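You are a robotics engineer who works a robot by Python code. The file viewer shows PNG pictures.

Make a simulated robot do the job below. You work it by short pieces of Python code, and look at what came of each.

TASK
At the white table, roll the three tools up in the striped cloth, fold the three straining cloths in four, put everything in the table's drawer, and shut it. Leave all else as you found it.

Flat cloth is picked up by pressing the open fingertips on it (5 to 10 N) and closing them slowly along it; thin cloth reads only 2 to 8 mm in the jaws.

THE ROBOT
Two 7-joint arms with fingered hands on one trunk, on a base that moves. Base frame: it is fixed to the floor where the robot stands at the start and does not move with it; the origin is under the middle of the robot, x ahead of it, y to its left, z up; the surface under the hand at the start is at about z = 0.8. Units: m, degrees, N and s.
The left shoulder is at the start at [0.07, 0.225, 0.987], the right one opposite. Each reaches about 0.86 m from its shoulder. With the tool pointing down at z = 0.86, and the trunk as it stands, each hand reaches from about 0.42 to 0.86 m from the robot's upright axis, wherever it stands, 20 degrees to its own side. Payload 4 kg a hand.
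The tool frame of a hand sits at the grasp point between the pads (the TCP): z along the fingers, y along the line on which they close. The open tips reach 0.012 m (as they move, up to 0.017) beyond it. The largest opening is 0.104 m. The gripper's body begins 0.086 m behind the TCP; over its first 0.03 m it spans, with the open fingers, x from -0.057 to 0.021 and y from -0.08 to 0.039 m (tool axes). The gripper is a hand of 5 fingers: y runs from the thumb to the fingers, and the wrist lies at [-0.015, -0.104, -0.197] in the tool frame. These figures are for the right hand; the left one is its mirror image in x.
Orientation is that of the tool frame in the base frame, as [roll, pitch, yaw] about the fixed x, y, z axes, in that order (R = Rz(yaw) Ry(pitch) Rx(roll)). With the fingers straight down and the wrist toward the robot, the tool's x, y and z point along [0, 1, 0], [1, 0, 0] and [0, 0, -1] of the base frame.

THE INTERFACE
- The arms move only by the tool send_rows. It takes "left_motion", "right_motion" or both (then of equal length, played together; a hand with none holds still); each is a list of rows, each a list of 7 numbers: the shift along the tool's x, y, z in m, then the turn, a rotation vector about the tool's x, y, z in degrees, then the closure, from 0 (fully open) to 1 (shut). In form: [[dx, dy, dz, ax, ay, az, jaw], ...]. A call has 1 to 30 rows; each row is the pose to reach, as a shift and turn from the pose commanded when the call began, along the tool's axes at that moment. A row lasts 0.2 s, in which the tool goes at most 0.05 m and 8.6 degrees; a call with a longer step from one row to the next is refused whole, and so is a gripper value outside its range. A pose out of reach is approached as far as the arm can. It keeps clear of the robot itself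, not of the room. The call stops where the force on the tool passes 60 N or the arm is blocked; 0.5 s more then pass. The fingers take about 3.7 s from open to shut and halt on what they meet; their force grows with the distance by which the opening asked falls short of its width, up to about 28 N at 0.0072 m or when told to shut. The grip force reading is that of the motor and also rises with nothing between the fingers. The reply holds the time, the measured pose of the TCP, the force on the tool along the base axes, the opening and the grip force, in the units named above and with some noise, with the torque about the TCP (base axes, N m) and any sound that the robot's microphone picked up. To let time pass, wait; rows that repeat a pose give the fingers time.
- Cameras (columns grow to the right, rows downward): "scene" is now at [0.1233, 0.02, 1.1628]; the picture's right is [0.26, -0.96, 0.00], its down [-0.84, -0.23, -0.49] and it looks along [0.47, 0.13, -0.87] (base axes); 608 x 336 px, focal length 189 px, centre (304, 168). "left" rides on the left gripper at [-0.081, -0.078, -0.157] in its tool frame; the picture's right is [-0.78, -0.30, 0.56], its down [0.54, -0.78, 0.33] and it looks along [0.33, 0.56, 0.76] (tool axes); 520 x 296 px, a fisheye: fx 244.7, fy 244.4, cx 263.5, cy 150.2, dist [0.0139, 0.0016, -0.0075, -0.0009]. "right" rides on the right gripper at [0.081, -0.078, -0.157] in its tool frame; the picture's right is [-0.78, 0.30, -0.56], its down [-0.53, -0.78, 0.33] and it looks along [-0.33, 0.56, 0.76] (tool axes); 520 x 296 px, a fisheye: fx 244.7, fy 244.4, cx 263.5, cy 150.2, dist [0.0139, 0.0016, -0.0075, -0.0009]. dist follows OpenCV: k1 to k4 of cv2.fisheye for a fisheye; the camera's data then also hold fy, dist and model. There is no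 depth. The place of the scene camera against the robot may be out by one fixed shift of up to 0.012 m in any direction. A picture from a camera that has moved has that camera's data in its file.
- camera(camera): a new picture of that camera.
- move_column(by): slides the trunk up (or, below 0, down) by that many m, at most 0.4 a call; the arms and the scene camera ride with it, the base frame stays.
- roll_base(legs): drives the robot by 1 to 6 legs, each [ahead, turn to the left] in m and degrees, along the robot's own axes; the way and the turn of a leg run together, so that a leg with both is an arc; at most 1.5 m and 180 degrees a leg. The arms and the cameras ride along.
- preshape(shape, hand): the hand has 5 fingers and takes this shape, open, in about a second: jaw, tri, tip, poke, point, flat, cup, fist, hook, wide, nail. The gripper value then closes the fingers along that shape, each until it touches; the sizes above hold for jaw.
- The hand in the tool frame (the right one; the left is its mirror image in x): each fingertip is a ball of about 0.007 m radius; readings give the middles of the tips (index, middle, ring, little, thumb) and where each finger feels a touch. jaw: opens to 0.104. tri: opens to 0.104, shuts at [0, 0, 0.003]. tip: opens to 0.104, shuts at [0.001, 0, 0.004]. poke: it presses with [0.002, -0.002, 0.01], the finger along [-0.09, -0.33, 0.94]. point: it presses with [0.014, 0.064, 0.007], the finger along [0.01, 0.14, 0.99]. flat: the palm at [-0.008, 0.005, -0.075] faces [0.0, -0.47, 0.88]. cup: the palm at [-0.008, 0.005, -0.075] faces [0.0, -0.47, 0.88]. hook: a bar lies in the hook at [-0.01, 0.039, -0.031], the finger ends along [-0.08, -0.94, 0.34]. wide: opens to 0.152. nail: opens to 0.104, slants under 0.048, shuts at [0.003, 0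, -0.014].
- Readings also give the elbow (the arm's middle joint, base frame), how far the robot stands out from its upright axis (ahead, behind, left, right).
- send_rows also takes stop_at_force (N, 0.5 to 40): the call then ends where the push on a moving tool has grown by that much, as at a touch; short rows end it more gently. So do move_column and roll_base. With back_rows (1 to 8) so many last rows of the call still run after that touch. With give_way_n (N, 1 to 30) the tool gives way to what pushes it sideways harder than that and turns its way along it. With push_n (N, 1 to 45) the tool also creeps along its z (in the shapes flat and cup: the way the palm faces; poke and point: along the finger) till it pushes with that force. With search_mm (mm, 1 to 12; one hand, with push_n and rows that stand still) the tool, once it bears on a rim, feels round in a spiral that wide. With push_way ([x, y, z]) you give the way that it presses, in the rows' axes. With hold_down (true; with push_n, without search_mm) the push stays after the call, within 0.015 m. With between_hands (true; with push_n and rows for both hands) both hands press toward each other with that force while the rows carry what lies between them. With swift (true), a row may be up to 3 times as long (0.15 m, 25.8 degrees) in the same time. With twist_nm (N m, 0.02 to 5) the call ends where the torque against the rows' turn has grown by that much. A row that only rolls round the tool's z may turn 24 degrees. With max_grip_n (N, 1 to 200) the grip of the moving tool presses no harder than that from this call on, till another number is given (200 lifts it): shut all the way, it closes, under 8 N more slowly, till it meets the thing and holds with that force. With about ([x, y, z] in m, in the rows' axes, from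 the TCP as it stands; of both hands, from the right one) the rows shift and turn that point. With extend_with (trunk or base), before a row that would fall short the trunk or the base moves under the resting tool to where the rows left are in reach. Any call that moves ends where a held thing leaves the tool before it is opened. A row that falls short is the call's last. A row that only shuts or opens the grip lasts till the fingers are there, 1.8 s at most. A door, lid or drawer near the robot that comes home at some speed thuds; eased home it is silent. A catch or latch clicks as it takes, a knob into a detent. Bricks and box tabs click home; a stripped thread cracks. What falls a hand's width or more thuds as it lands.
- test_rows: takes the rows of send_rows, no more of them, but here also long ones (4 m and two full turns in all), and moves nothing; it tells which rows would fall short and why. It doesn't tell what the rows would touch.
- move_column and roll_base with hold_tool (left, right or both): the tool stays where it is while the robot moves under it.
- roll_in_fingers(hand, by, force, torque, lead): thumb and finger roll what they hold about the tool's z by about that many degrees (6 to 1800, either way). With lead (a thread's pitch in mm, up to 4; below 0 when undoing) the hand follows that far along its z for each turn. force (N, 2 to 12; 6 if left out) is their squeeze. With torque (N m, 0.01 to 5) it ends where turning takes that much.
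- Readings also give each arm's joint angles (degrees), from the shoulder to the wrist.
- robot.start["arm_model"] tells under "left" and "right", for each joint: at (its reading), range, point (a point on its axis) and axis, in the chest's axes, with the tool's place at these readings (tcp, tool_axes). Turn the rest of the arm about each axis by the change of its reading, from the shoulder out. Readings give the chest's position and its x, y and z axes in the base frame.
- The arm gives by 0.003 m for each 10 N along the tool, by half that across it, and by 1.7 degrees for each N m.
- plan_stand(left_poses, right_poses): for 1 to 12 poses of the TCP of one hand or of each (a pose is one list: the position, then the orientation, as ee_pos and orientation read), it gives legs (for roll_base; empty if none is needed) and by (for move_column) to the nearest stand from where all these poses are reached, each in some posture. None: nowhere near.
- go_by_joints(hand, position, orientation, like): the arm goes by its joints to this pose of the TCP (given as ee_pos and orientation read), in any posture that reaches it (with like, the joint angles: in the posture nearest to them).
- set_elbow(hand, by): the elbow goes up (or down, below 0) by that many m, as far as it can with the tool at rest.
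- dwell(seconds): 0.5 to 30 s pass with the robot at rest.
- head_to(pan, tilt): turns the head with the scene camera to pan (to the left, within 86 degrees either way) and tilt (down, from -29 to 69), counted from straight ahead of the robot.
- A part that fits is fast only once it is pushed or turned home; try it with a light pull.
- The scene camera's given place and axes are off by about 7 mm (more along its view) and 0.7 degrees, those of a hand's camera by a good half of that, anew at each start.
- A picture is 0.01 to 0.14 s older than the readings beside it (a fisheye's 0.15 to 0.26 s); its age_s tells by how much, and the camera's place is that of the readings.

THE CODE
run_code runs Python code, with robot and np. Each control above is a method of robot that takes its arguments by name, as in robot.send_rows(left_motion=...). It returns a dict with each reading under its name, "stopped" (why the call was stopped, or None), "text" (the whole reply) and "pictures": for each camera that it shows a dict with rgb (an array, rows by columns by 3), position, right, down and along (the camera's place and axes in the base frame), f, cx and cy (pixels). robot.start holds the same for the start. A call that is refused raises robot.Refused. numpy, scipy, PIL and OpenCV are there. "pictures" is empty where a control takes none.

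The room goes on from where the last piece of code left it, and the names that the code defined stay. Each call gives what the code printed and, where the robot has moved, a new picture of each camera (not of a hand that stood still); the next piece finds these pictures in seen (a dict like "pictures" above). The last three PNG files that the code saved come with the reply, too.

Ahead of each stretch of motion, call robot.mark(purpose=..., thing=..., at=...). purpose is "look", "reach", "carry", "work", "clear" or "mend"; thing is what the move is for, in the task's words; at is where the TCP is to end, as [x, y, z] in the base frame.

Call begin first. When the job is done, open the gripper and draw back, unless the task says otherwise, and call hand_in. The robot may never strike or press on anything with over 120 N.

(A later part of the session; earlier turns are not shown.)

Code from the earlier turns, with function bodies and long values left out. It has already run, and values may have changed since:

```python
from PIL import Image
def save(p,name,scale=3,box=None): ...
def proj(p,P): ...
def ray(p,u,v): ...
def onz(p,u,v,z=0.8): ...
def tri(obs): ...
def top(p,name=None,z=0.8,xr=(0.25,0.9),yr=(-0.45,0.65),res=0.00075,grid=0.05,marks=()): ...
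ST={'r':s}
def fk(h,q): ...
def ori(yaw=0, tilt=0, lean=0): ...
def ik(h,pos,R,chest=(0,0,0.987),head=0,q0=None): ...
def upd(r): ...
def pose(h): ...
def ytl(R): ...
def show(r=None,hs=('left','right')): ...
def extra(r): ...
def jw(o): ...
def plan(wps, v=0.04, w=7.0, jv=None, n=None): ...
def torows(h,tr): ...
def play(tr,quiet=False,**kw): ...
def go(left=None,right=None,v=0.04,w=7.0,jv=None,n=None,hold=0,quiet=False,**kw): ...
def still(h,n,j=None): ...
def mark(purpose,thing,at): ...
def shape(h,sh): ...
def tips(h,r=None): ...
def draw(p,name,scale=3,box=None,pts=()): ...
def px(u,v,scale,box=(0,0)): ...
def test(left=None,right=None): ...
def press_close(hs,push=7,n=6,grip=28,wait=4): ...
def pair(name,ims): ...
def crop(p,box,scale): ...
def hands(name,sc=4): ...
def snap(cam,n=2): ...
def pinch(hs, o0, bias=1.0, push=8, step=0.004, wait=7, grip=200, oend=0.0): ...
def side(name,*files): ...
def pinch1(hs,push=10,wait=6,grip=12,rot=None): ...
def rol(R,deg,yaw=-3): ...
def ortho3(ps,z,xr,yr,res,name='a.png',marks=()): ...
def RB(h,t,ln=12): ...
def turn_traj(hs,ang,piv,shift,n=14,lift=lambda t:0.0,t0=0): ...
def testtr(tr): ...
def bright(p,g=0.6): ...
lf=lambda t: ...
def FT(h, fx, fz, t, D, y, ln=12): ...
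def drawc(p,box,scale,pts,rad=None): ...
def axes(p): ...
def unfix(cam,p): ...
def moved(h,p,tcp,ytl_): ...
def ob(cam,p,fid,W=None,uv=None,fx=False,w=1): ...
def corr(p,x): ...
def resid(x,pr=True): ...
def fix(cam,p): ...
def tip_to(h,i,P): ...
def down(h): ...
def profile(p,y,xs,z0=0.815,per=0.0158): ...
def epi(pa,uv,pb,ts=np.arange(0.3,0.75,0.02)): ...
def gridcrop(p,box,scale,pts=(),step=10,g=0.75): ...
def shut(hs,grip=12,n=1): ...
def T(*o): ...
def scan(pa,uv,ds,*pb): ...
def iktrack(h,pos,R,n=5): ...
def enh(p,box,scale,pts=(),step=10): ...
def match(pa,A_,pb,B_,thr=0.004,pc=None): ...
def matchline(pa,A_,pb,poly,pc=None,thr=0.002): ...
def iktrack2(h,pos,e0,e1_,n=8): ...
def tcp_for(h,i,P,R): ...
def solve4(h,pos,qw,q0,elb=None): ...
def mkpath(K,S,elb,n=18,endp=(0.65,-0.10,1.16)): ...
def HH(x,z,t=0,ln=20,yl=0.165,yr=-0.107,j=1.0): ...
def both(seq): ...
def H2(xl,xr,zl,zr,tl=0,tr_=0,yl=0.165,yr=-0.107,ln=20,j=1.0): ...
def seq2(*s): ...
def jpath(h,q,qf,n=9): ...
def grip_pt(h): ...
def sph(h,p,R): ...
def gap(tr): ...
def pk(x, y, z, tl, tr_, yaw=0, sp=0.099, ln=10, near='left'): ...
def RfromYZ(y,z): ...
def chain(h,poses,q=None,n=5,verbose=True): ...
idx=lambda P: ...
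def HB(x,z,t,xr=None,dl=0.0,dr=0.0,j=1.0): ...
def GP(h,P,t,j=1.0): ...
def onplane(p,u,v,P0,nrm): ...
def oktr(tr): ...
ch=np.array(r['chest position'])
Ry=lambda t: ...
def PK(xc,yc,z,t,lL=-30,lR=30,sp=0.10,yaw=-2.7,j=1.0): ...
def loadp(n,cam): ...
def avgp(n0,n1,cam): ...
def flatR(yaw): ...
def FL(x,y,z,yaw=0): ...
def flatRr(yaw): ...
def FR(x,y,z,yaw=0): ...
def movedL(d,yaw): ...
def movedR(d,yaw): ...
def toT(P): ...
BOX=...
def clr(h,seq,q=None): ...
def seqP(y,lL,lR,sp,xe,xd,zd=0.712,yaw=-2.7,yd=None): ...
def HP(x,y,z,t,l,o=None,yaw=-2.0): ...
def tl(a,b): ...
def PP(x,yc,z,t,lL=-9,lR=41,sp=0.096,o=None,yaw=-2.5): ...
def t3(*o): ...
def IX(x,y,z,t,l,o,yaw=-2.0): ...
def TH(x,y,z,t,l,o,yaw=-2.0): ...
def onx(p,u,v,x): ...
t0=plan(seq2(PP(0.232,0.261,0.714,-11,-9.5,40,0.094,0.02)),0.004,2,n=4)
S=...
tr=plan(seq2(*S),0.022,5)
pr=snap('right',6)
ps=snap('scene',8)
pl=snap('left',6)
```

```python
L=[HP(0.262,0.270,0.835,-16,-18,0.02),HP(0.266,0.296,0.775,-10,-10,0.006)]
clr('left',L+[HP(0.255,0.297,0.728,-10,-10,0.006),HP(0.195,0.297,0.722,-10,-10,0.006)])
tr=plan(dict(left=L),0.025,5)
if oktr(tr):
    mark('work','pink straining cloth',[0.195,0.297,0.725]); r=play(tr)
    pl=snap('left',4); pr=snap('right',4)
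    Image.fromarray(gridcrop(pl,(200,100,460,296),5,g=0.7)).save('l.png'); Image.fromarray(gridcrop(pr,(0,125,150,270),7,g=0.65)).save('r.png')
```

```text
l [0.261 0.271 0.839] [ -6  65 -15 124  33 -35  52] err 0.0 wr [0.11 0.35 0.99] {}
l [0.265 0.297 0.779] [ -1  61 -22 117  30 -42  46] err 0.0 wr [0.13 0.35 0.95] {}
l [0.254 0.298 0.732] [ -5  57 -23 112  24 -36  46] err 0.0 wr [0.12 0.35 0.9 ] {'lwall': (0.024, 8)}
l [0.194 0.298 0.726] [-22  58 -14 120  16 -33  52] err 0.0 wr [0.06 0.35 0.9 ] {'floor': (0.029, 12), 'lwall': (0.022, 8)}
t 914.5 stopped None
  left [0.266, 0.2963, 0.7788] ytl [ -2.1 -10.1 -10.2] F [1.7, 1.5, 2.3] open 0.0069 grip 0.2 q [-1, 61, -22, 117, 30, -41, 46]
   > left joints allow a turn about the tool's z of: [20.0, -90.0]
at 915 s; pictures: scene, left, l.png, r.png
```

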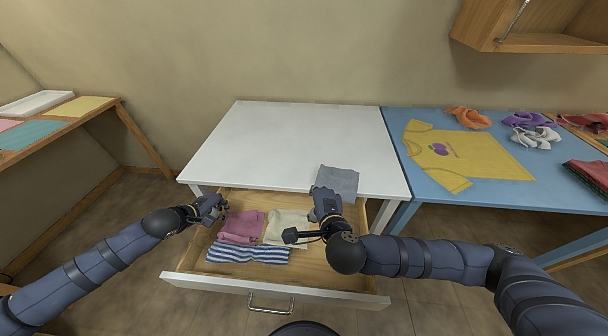

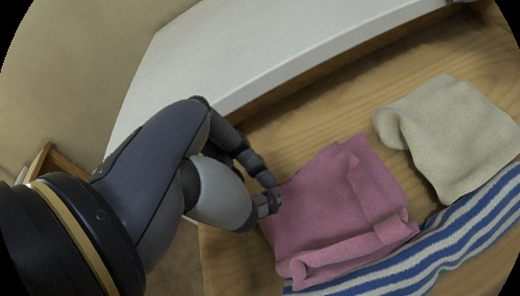

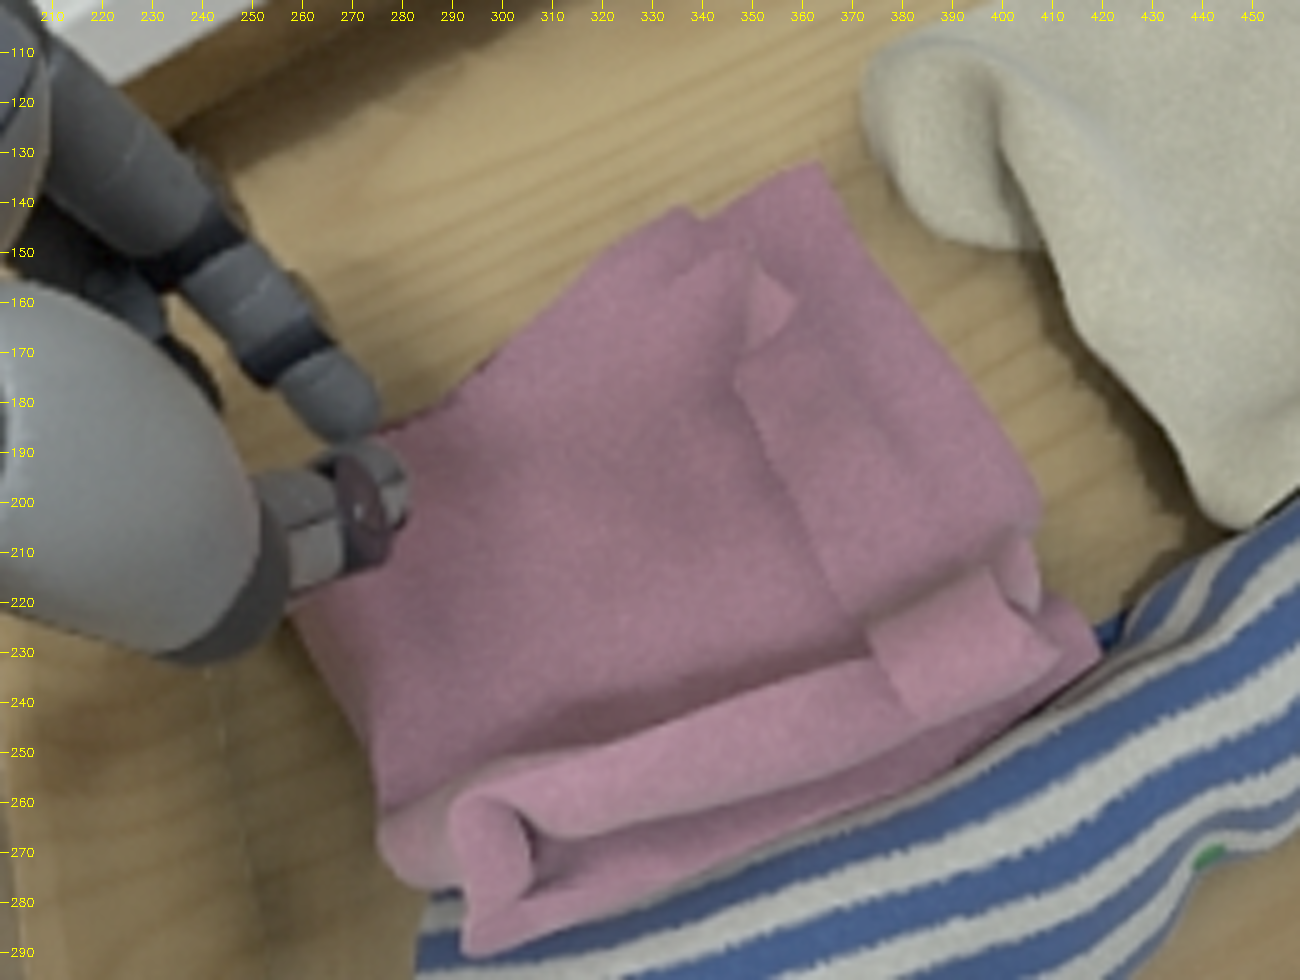

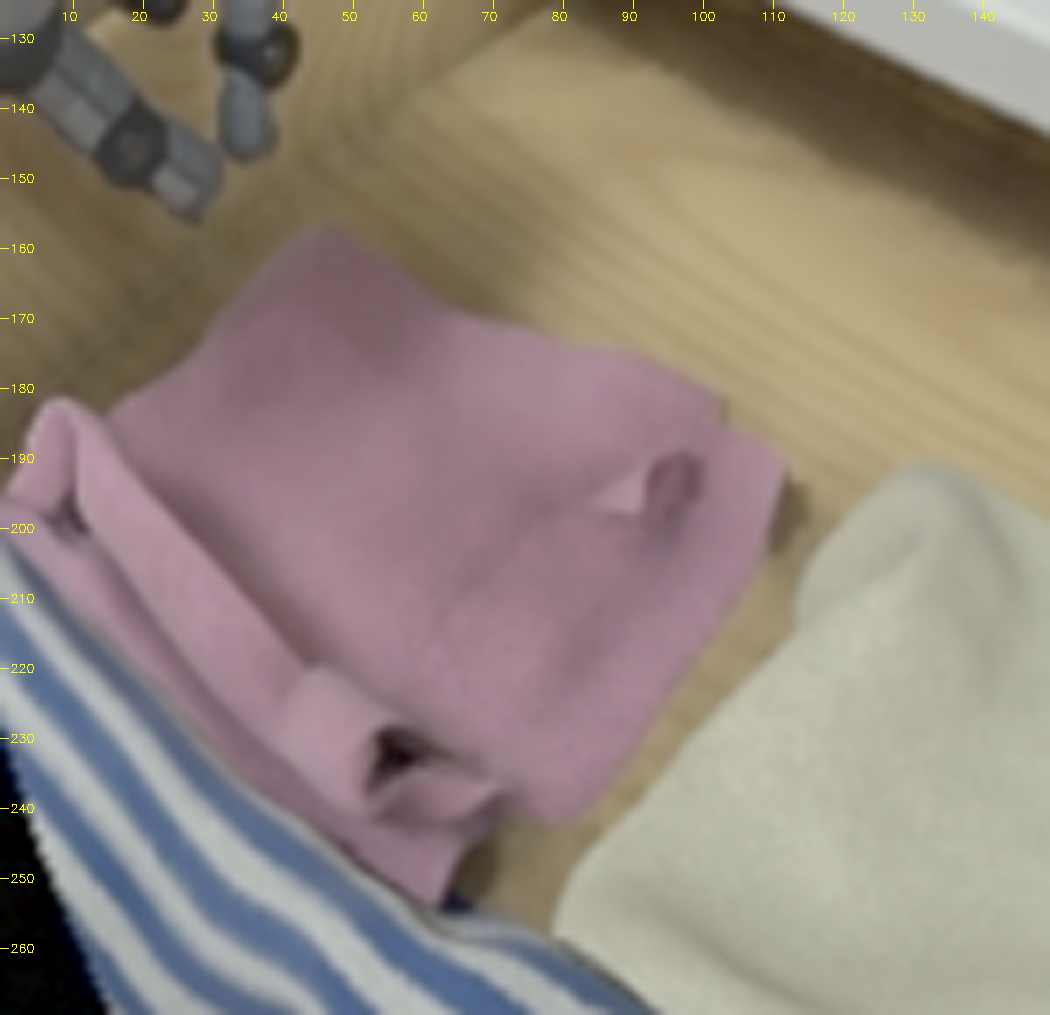

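```python
ps=snap('scene',3); pl=snap('left',3); pr=snap('right',3)
save(ps,'s.png',2); save(pl,'l.png',2); save(pr,'r.png',2)
```

```text
at 915 s; pictures: s.png, l.png, r.png
```

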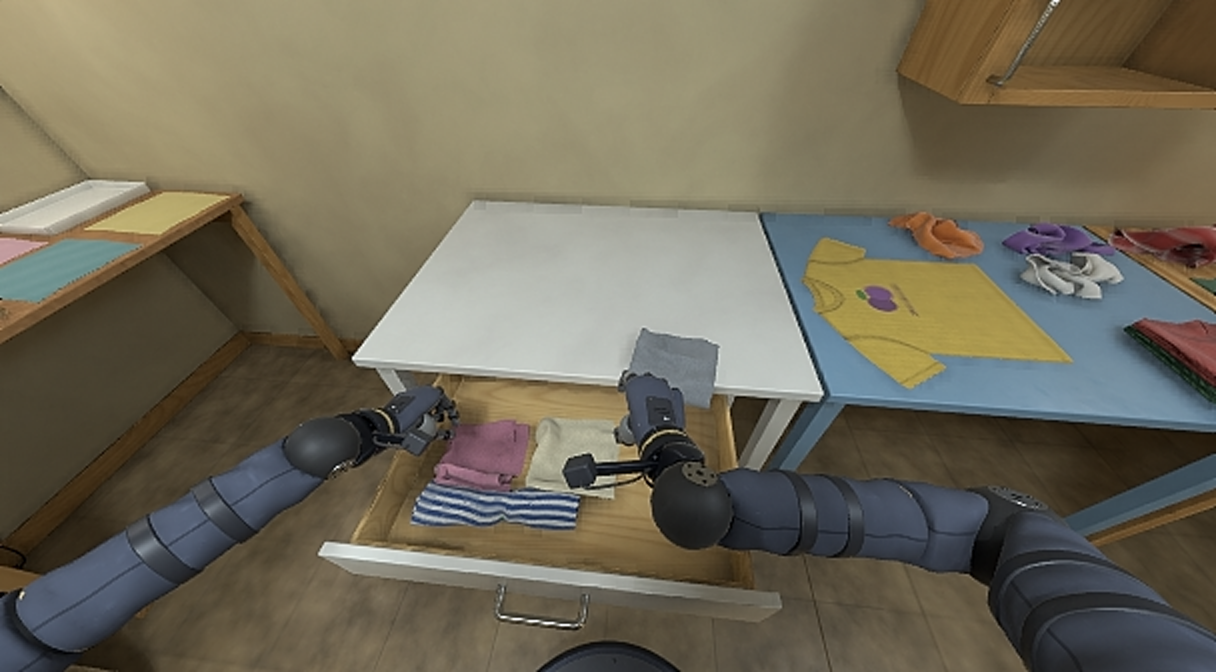

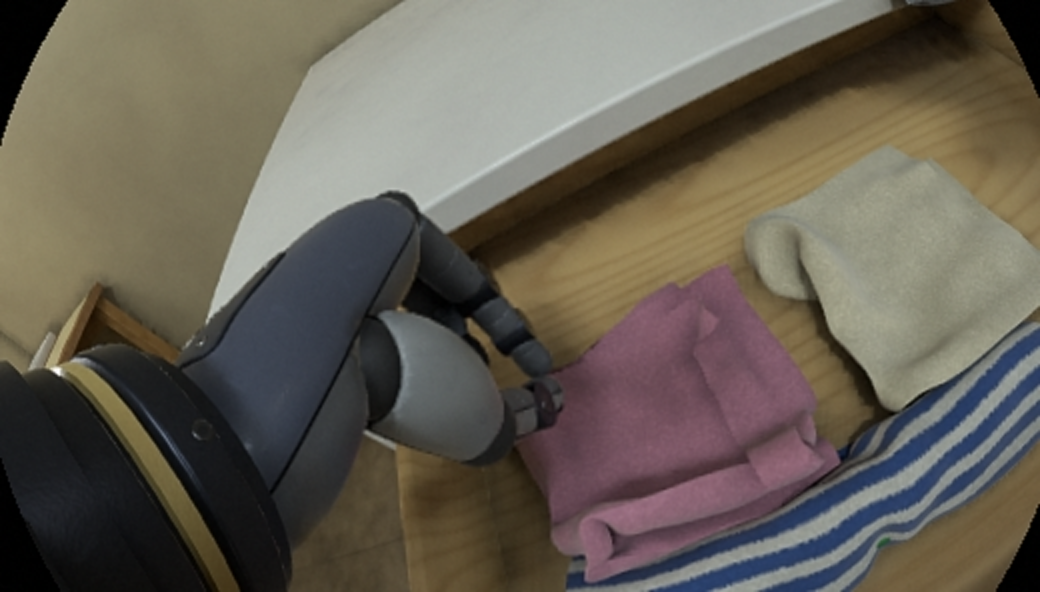

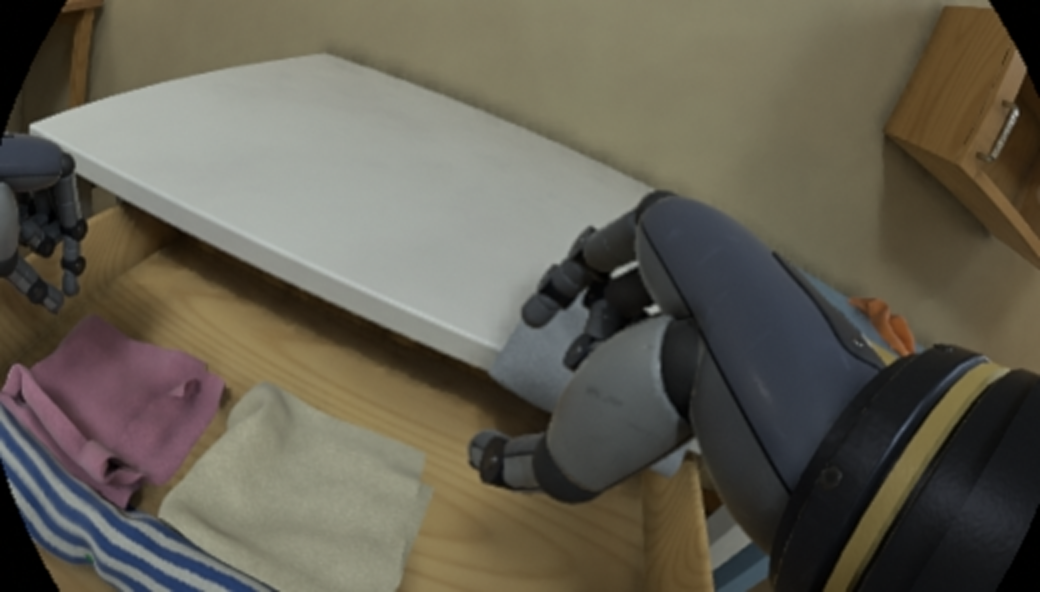

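```python
Image.fromarray(gridcrop(pl,(245,115,445,296),5)).save('l.png')
Image.fromarray(gridcrop(pr,(0,140,140,280),7)).save('r.png')
Image.fromarray(gridcrop(ps,(200,195,300,270),10)).save('s.png')
```

```text
at 915 s; pictures: l.png, r.png, s.png
```

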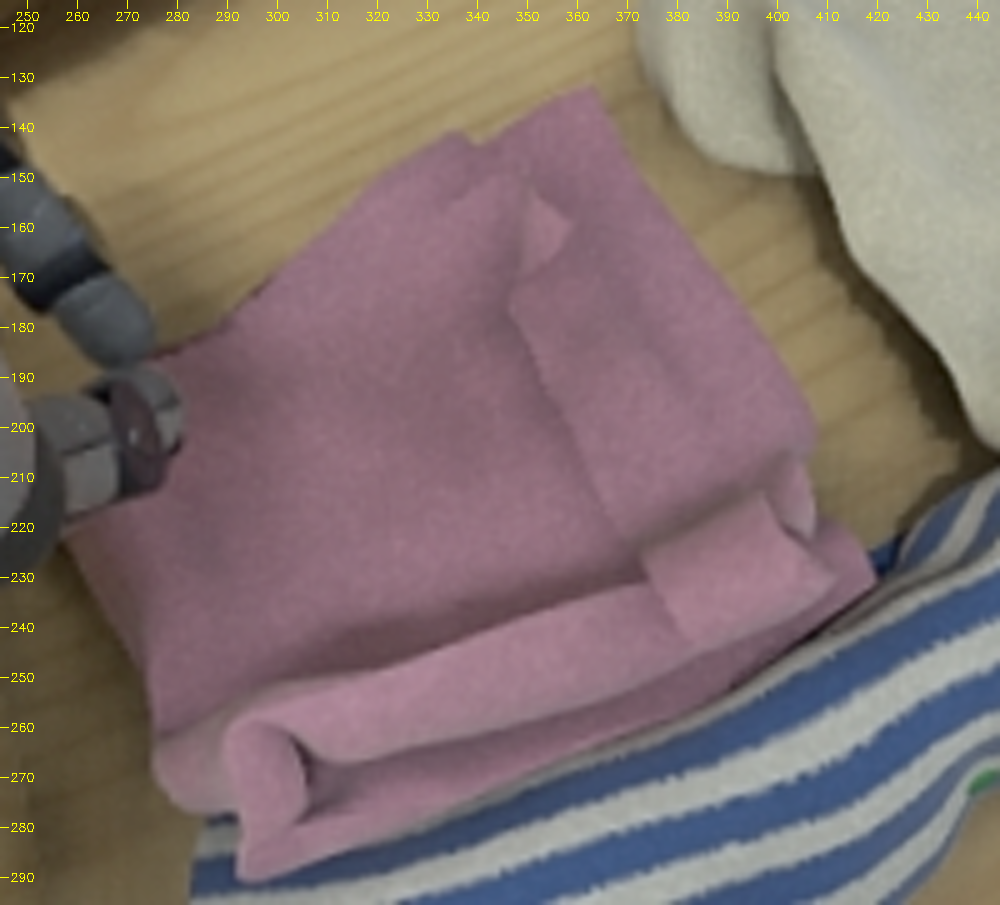

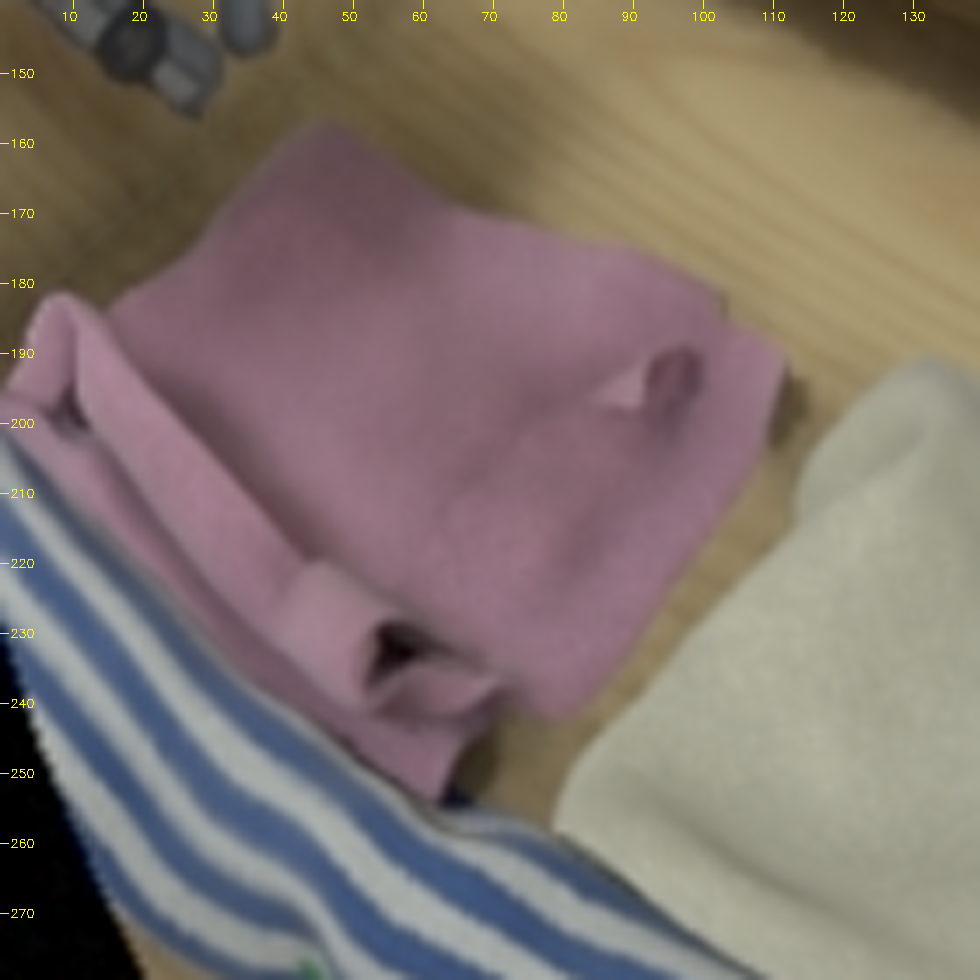

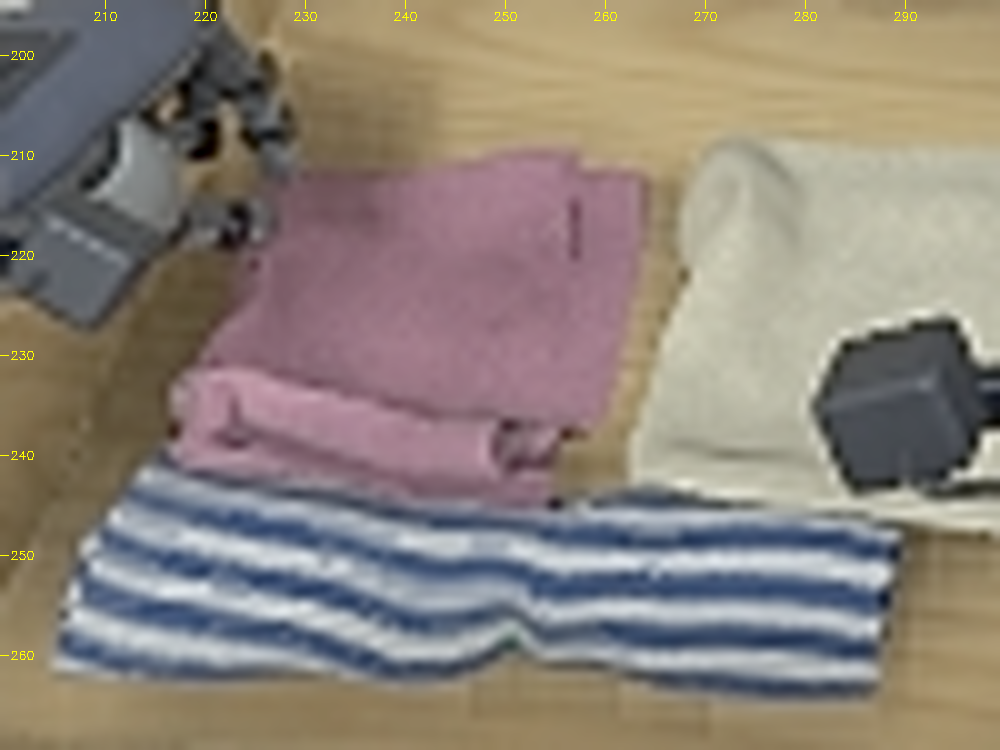

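```python
print(t3((pl,297,260),(pr,8,182),(ps,222,232)))
print(t3((pl,297,260),(pr,8,182)))
print(t3((pl,374,225),(pr,45,220)))
print(t3((pl,384,243),(pr,52,240)))
print(t3((pl,419,230),(pr,62,253)))
print(t3((pl,293,290),(pr,0,196)))
print(t3((pl,363,132),(pr,112,191)))
print(t3((pl,408,204),(pr,80,242)))
print(t3((pl,411,231),(pr,72,238)))
print(t3((pl,305,267),(pr,10,198)))
print(ST['r']['left_fingertips'])
```

```text
(array([0.211, 0.301, 0.749]), array([0.001, 0.001, 0.002]))
(array([0.211, 0.303, 0.748]), array([0., 0.]))
(array([0.216, 0.235, 0.716]), array([0.002, 0.002]))
(array([0.209, 0.231, 0.676]), array([0.001, 0.001]))
(array([0.197, 0.197, 0.692]), array([0.001, 0.001]))
(array([0.196, 0.323, 0.72 ]), array([0.001, 0.001]))
(array([0.325, 0.188, 0.702]), array([0.001, 0.001]))
(array([0.23 , 0.19 , 0.681]), array([0., 0.]))
(array([0.213, 0.2  , 0.691]), array([0.011, 0.011]))
(array([0.209, 0.306, 0.719]), array([0.003, 0.003]))
[[-0.0007, 0.0096, 0.004], [0.0087, -0.0044, -0.0471], [0.0251, -0.0074, -0.0544], [0.0359, -0.0079, -0.062], [0.0, -0.0109, 0.0027]]
at 915 s; pictures: none, as the robot has not moved
```

```python
mark('work','pink straining cloth',[0.19,0.297,0.722])
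r=go(left=[HP(0.255,0.297,0.730,-10,-10,0.006),HP(0.19,0.297,0.722,-10,-10,0.006)],v=0.02,stop_at_force=8)
pl=snap('left',3); pr=snap('right',3); ps=snap('scene',3)
Image.fromarray(gridcrop(pl,(220,85,445,296),4)).save('l.png')
Image.fromarray(gridcrop(pr,(0,140,140,280),7)).save('r.png')
Image.fromarray(gridcrop(ps,(190,195,300,270),10)).save('s.png')
```

```text
t 919.4 stopped None
  left [0.1896, 0.2977, 0.7264] ytl [ -2.1 -10.1 -10.2] F [4.0, 0.9, 2.6] open 0.0073 grip 0.0 q [-24, 59, -13, 120, 16, -33, 52]
   > left joints allow a turn about the tool's z of: [20.0, -120.0]
at 920 s; pictures: scene, left, l.png, r.png, s.png
```

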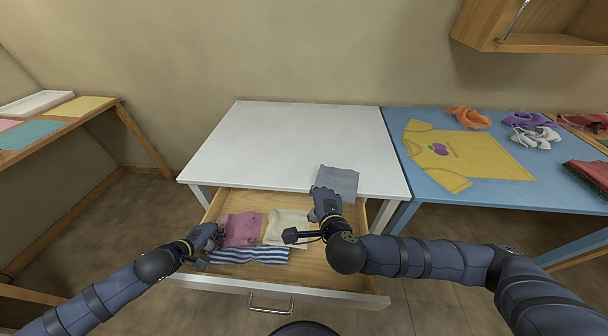

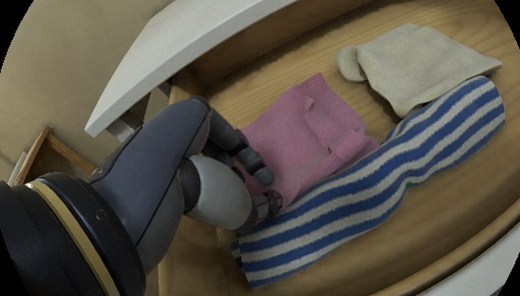

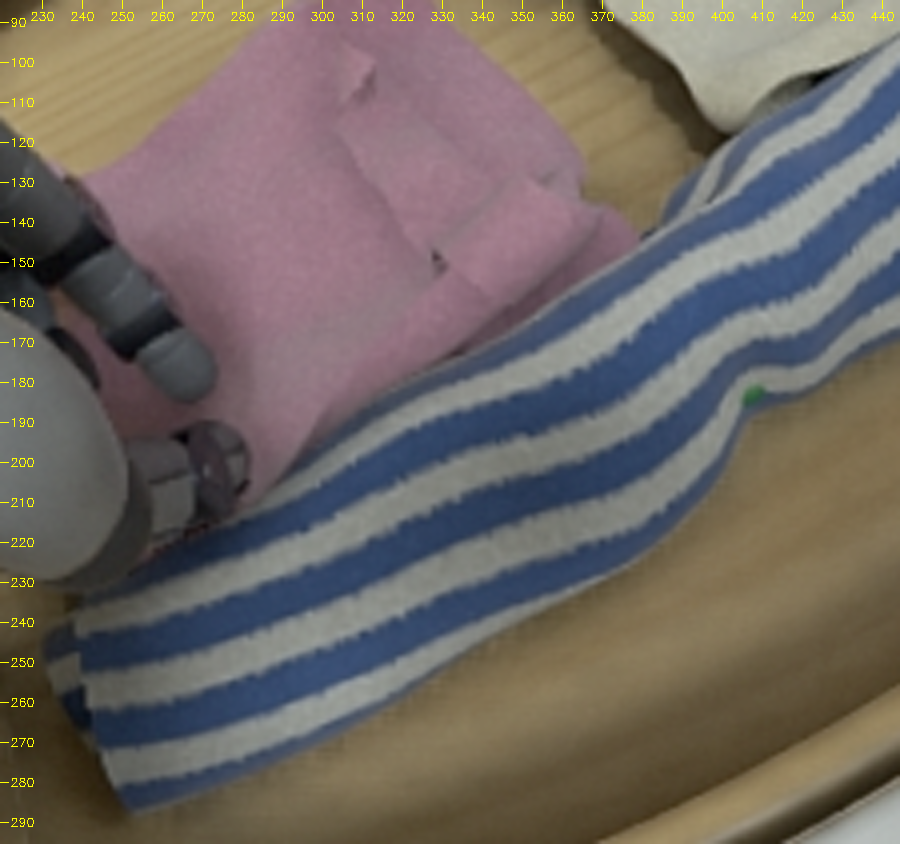

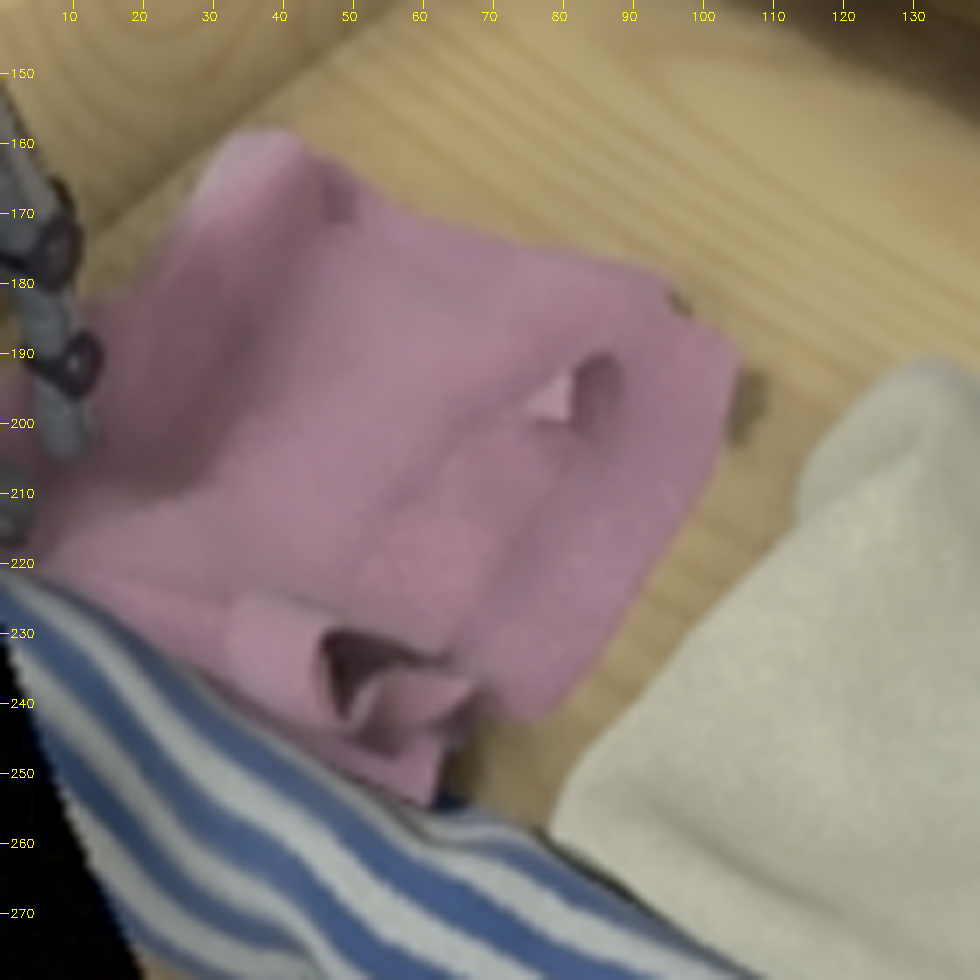

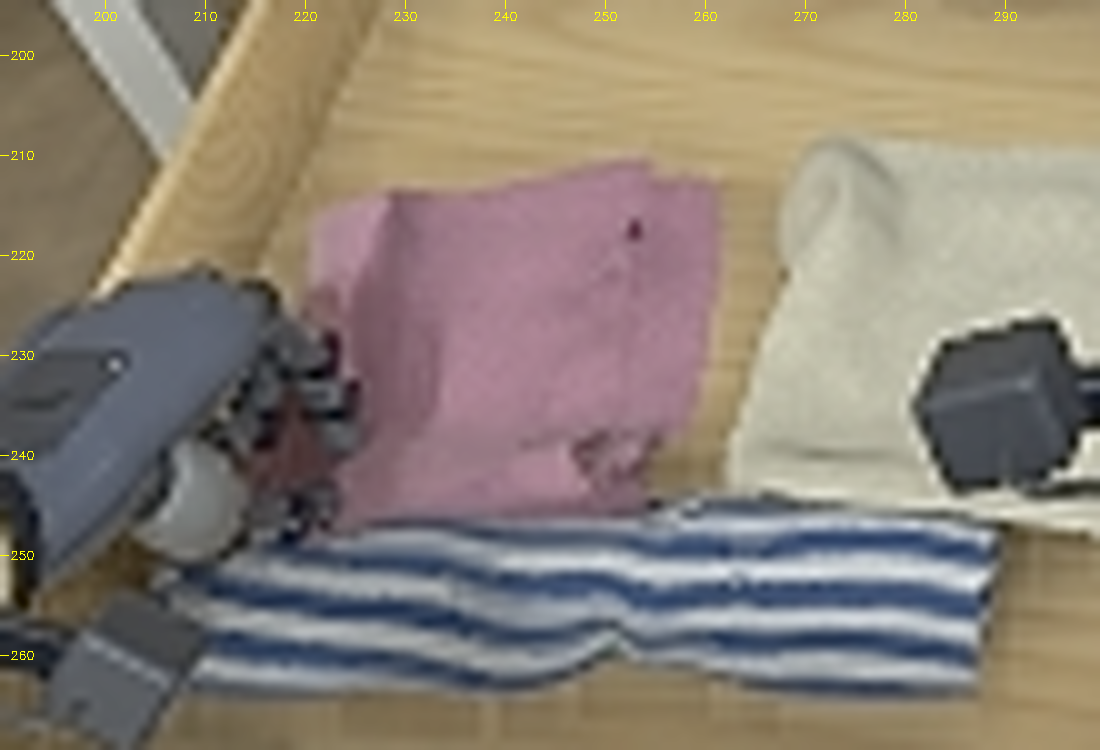

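```python
Image.fromarray(gridcrop(ps,(300,155,375,215),12)).save('s.png')
Image.fromarray(gridcrop(pr,(230,120,420,260),5)).save('r.png')
for z in (0.802,0.78,0.76):
    print(z,[onz(ps,u,v,z).round(3) for u,v in [(355.5,204),(342,202),(357,194),(359,172),(321,164)]])
```

```text
0.802 [array([ 0.313, -0.155,  0.802]), array([ 0.319, -0.109,  0.802]), array([ 0.357, -0.166,  0.802]), array([ 0.469, -0.191,  0.802]), array([ 0.509, -0.037,  0.802])]
0.78 [array([ 0.328, -0.161,  0.78 ]), array([ 0.334, -0.113,  0.78 ]), array([ 0.374, -0.173,  0.78 ]), array([ 0.491, -0.198,  0.78 ]), array([ 0.532, -0.038,  0.78 ])]
0.76 [array([ 0.342, -0.167,  0.76 ]), array([ 0.348, -0.117,  0.76 ]), array([ 0.389, -0.179,  0.76 ]), array([ 0.51 , -0.205,  0.76 ]), array([ 0.553, -0.04 ,  0.76 ])]
at 920 s; pictures: s.png, r.png
```

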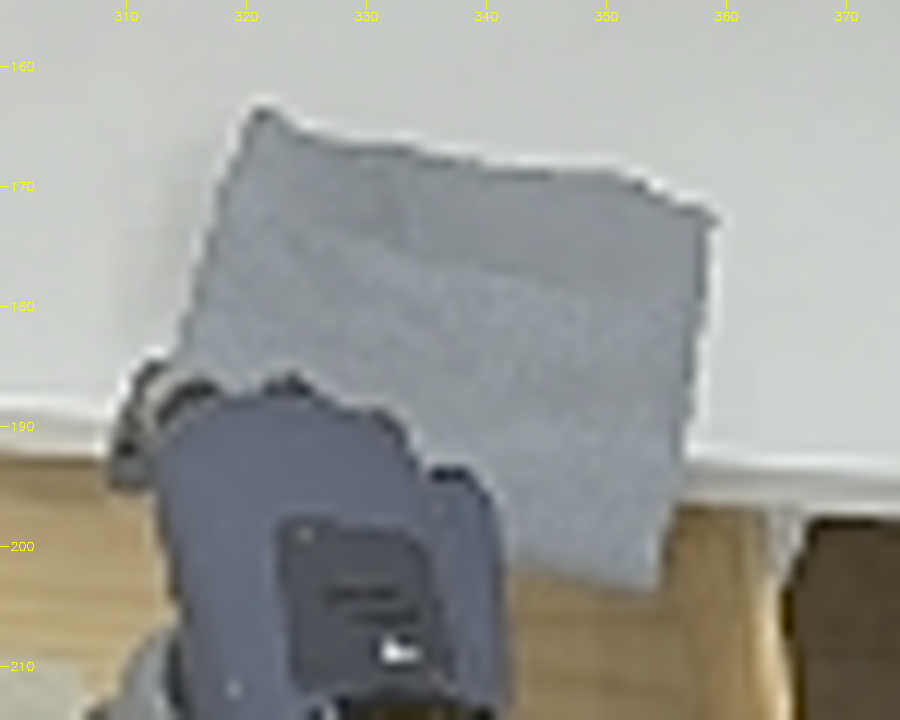

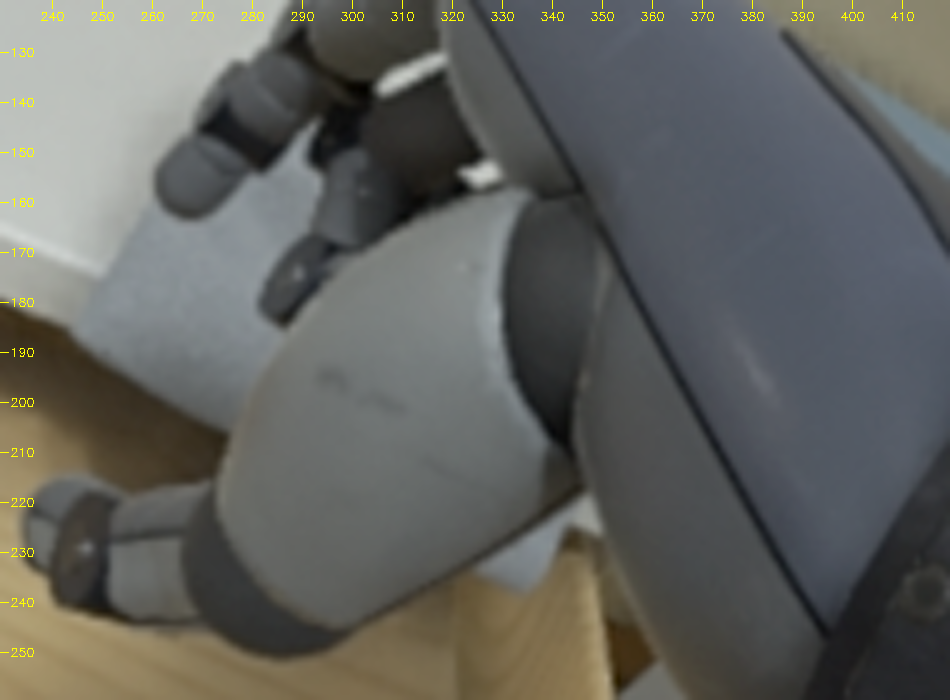

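```python
print(t3((ps,354.2,203.7),(pr,336,238)))
for z in (0.81,0.80,0.79,0.78): print(z,onz(pr,243.5,186,z).round(3),onz(pr,274,206,z).round(3),onz(pr,336,238,z).round(3))
print(BOX); print(ch)
```

```text
(array([ 0.339, -0.16 ,  0.767]), array([0.001, 0.001]))
0.81 [0.33  0.006 0.81 ] [ 0.315 -0.036  0.81 ] [ 0.296 -0.124  0.81 ]
0.8 [0.342 0.004 0.8  ] [ 0.327 -0.04   0.8  ] [ 0.306 -0.133  0.8  ]
0.79 [0.354 0.003 0.79 ] [ 0.338 -0.044  0.79 ] [ 0.316 -0.141  0.79 ]
0.78 [0.366 0.001 0.78 ] [ 0.349 -0.048  0.78 ] [ 0.327 -0.149  0.78 ]
{'top': ([0.3686, -0.34, 0.778], [0.95, 0.56, 0.8005]), 'floor': ([0.06, -0.19, 0.67], [0.5, 0.4, 0.685]), 'rwall': ([0.06, -0.191, 0.67], [0.5, -0.179, 0.757]), 'lwall': ([0.06, 0.388, 0.67], [0.5, 0.4, 0.757]), 'front': ([0.045, -0.215, 0.66], [0.07, 0.43, 0.776])}
[-0.219 -0.     1.156]
at 920 s; pictures: none, as the robot has not moved
```

```python
YW=-10; lL,lR=-40,10
def T2(xl,zl,xr,zr,t,o,yl=-0.026,yr=-0.123): return (TH(xl,yl,zl,t,lL,o,YW),TH(xr,yr,zr,t,lR,o,YW))
A1=T2(0.295,0.785,0.285,0.770,-44,0.09,-0.012,-0.115)
A2=T2(0.325,0.768,0.315,0.755,-44,0.09,-0.020,-0.119)
A3=T2(0.354,0.768,0.347,0.755,-44,0.09)
A4=T2(0.354,0.787,0.346,0.783,-44,0.04)
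A5=T2(0.353,0.795,0.339,0.794,-44,0.012)
mid=(HP(0.22,0.20,0.83,-25,-25,0.05,-5),HP(0.27,-0.09,0.85,-35,14,0.08,-7))
up=(HP(0.195,0.29,0.775,-12,-12,0.015,-2),HP(0.255,-0.03,0.875,-28,17,0.06,-4))
S=seq2(up,mid,A1,A2,A3,A4,A5)
for h in S: clr(h,S[h])
tr=plan(S); print(gap(tr))
C=[PP(0.35,-0.075,0.87,-30,lL,lR,0.097,None,-9),PP(0.345,-0.075,0.945,-10,lL,lR,0.097,None,-6),PP(0.325,-0.073,0.945,-3,lL,lR,0.097,None,-3),PP(0.34,-0.072,0.895,0,lL,lR,0.097,None,-2.7),PP(0.342,-0.072,0.85,0,lL,lR,0.097,None,-2.7),PP(0.335,-0.072,0.815,0,lL,lR,0.097,None,-2.7),PP(0.31,-0.072,0.79,-5,lL,lR,0.097,None,-2.7),PP(0.26,-0.072,0.75,-10,lL,lR,0.097,None,-2.7),PP(0.21,-0.072,0.711,-10,lL,lR,0.097,None,-2.7)]
S2=seq2(up,mid,A1,A5,*C)
print()
for h in S2: clr(h,S2[h])
print(gap(S2))
```

```text
l [0.194 0.291 0.779] [-26  63  -7 127  19 -35  55] err 0.0 wr [0.05 0.35 0.94] {}
l [0.219 0.202 0.833] [-19  55 -12 130  18 -25  53] err 0.0 wr [0.06 0.31 0.95] {}
l [ 0.331 -0.016  0.823] [ 15  24 -43  96  14  -2  42] err 0.0 wr [0.18 0.15 0.85] {}
l [ 0.361 -0.024  0.806] [ 20  22 -46  87  15   2  43] err 0.0 wr [0.21 0.14 0.84] {'top': (0.019, 9), 'front': (0.029, 16)}
l [ 0.39  -0.03   0.806] [ 26  20 -49  81  16   4  44] err 0.0 wr [0.24 0.14 0.84] {'top': (0.009, 9)}
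l [ 0.372 -0.027  0.807] [ 22  21 -47  85  15   2  43] err 0.0 wr [0.23 0.14 0.84] {'top': (0.007, 12)}
l [ 0.361 -0.025  0.806] [ 20  22 -46  87  15   2  43] err 0.0 wr [0.21 0.14 0.83] {'top': (0.005, 11), 'front': (0.029, 16)}
r [ 0.253 -0.031  0.878] [ 46  35 -83 130 -15 -84  95] err 0.0 wr [ 0.07 -0.09  0.99] {}
r [ 0.268 -0.091  0.853] [ 43  43 -86 128 -28 -80 100] err 0.0 wr [ 0.07 -0.13  0.95] {}
r [ 0.32  -0.122  0.808] [ 40  40 -88 112 -41 -77 108] err 0.0 wr [ 0.11 -0.13  0.87] {}
r [ 0.35  -0.126  0.793] [ 42  38 -87 105 -40 -73 111] err 0.0 wr [ 0.14 -0.14  0.86] {'top': (0.019, 11)}
r [ 0.382 -0.13   0.793] [ 44  37 -86 100 -38 -68 112] err 0.0 wr [ 0.17 -0.14  0.86] {'top': (0.019, 11)}
r [ 0.363 -0.127  0.804] [ 43  38 -87 105 -38 -71 110] err 0.0 wr [ 0.15 -0.14  0.87] {'top': (0.01, 12)}
r [ 0.346 -0.125  0.805] [ 42  39 -87 108 -39 -74 109] err 0.0 wr [ 0.13 -0.14  0.87] {'top': (0.005, 11)}
[0.166 0.166 0.174 0.177 0.167 0.151 0.127 0.098 0.069 0.043 0.025 0.018 0.014 0.011 0.011 0.013]

l [0.194 0.291 0.779] [-26  63  -7 127  19 -35  55] err 0.0 wr [0.05 0.35 0.94] {}
l [0.219 0.202 0.833] [-19  55 -12 130  18 -25  53] err 0.0 wr [0.06 0.31 0.95] {}
l [ 0.331 -0.016  0.823] [ 15  24 -43  96  14  -2  42] err 0.0 wr [0.18 0.15 0.85] {}
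l [ 0.361 -0.025  0.806] [ 20  22 -46  87  15   2  43] err 0.0 wr [0.21 0.14 0.83] {'top': (0.005, 11), 'front': (0.029, 16)}
l [ 0.356 -0.024  0.873] [ 27  26 -45 102  23 -26  49] err 0.0 wr [0.22 0.14 0.94] {}
l [ 0.35  -0.024  0.948] [ 41  24 -43 108  37 -59  60] err 0.0 wr [0.24 0.13 1.07] {}
l [ 0.328 -0.022  0.948] [ 41  23 -43 112  37 -68  66] err 0.0 wr [0.22 0.12 1.08] {}
l [ 0.342 -0.021  0.898] [ 39  23 -44 105  38 -63  63] err 0.0 wr [0.24 0.12 1.04] {}
l [ 0.344 -0.021  0.853] [ 35  23 -45 101  36 -56  61] err 0.0 wr [0.25 0.12 0.99] {}
l [ 0.337 -0.021  0.818] [ 32  23 -46  99  34 -52  60] err 0.0 wr [0.24 0.12 0.96] {'top': (0.02, 8)}
l [ 0.312 -0.021  0.793] [ 24  24 -47 102  25 -46  61] err 0.0 wr [0.2  0.12 0.92] {'top': (0.014, 8)}
l [ 0.262 -0.021  0.753] [ 12  25 -46 106  12 -37  62] err 0.0 wr [0.14 0.12 0.87] {}
l [ 0.212 -0.021  0.714] [  2  24 -45 107   4 -32  63] err 0.0 wr [0.09 0.12 0.84] {'floor': (0.019, 12), 'front': (0.011, 2)}
r [ 0.253 -0.031  0.878] [ 46  35 -83 130 -15 -84  95] err 0.0 wr [ 0.07 -0.09  0.99] {}
r [ 0.268 -0.091  0.853] [ 43  43 -86 128 -28 -80 100] err 0.0 wr [ 0.07 -0.13  0.95] {}
r [ 0.32  -0.122  0.808] [ 40  40 -88 112 -41 -77 108] err 0.0 wr [ 0.11 -0.13  0.87] {}
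r [ 0.346 -0.125  0.805] [ 42  39 -87 108 -39 -74 109] err 0.0 wr [ 0.13 -0.14  0.87] {'top': (0.005, 11)}
r [ 0.34  -0.123  0.873] [ 52  43 -81 121  -9 -76  95] err 0.0 wr [ 0.15 -0.14  0.99] {}
r [ 0.339 -0.124  0.949] [ 67  44 -70 120  34 -81  79] err 0.0 wr [ 0.2  -0.16  1.12] {}
r [ 0.322 -0.122  0.949] [ 69  45 -69 119  44 -81  75] err 0.0 wr [ 0.21 -0.17  1.13] {}
r [ 0.338 -0.121  0.899] [ 65  43 -71 112  42 -76  73] err 0.0 wr [ 0.23 -0.17  1.09] {}
r [ 0.34  -0.121  0.854] [ 61  42 -73 110  37 -71  74] err 0.0 wr [ 0.23 -0.17  1.05] {}
r [ 0.333 -0.121  0.819] [ 57  42 -75 108  33 -68  76] err 0.0 wr [ 0.23 -0.17  1.01] {'top': (0.021, 11)}
r [ 0.307 -0.121  0.794] [ 51  44 -77 114  20 -66  82] err 0.0 wr [ 0.18 -0.16  0.98] {'top': (0.027, 6)}
r [ 0.257 -0.121  0.754] [ 41  46 -80 119   1 -66  91] err 0.0 wr [ 0.12 -0.16  0.92] {}
r [ 0.207 -0.121  0.715] [ 33  47 -84 121 -10 -67  96] err 0.0 wr [ 0.07 -0.16  0.89] {'floor': (0.019, 12), 'rwall': (0.005, 8)}
[0.167 0.162 0.018 0.013 0.013 0.013 0.013 0.013 0.013 0.013 0.013 0.013 0.013]
at 920 s; pictures: none, as the robot has not moved
```

```python
mark('reach','grey straining cloth',[0.36,-0.024,0.806])
tr=plan(seq2(up,mid,A1,A2),v=0.035)
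print(gap(tr).min())
r=play(tr)
pl=snap('left',3); pr=snap('right',3); ps=snap('scene',3)
save(pl,'l.png',2); save(pr,'r.png',2)
Image.fromarray(gridcrop(ps,(190,155,390,290),6)).save('s.png')
```

```text
0.014
t 923.0 stopped None
  left [0.3599, -0.0247, 0.8045] ytl [-10.2 -43.6 -39.8] F [1.4, 0.7, 1.9] open 0.0894 grip 0.0 q [20, 22, -46, 87, 14, 2, 43]
  right [0.3502, -0.1269, 0.7941] ytl [ -9.9 -44.2   9.8] F [0.1, -0.3, -0.2] open 0.0884 grip 0.1 q [42, 38, -88, 105, -40, -73, 111]
   > left joints allow a turn about the tool's z of: [280.0, -40.0]
   > right joints allow a turn about the tool's z of: [150.0, -130.0]
at 923 s; pictures: scene, right, left, l.png, r.png, s.png
```

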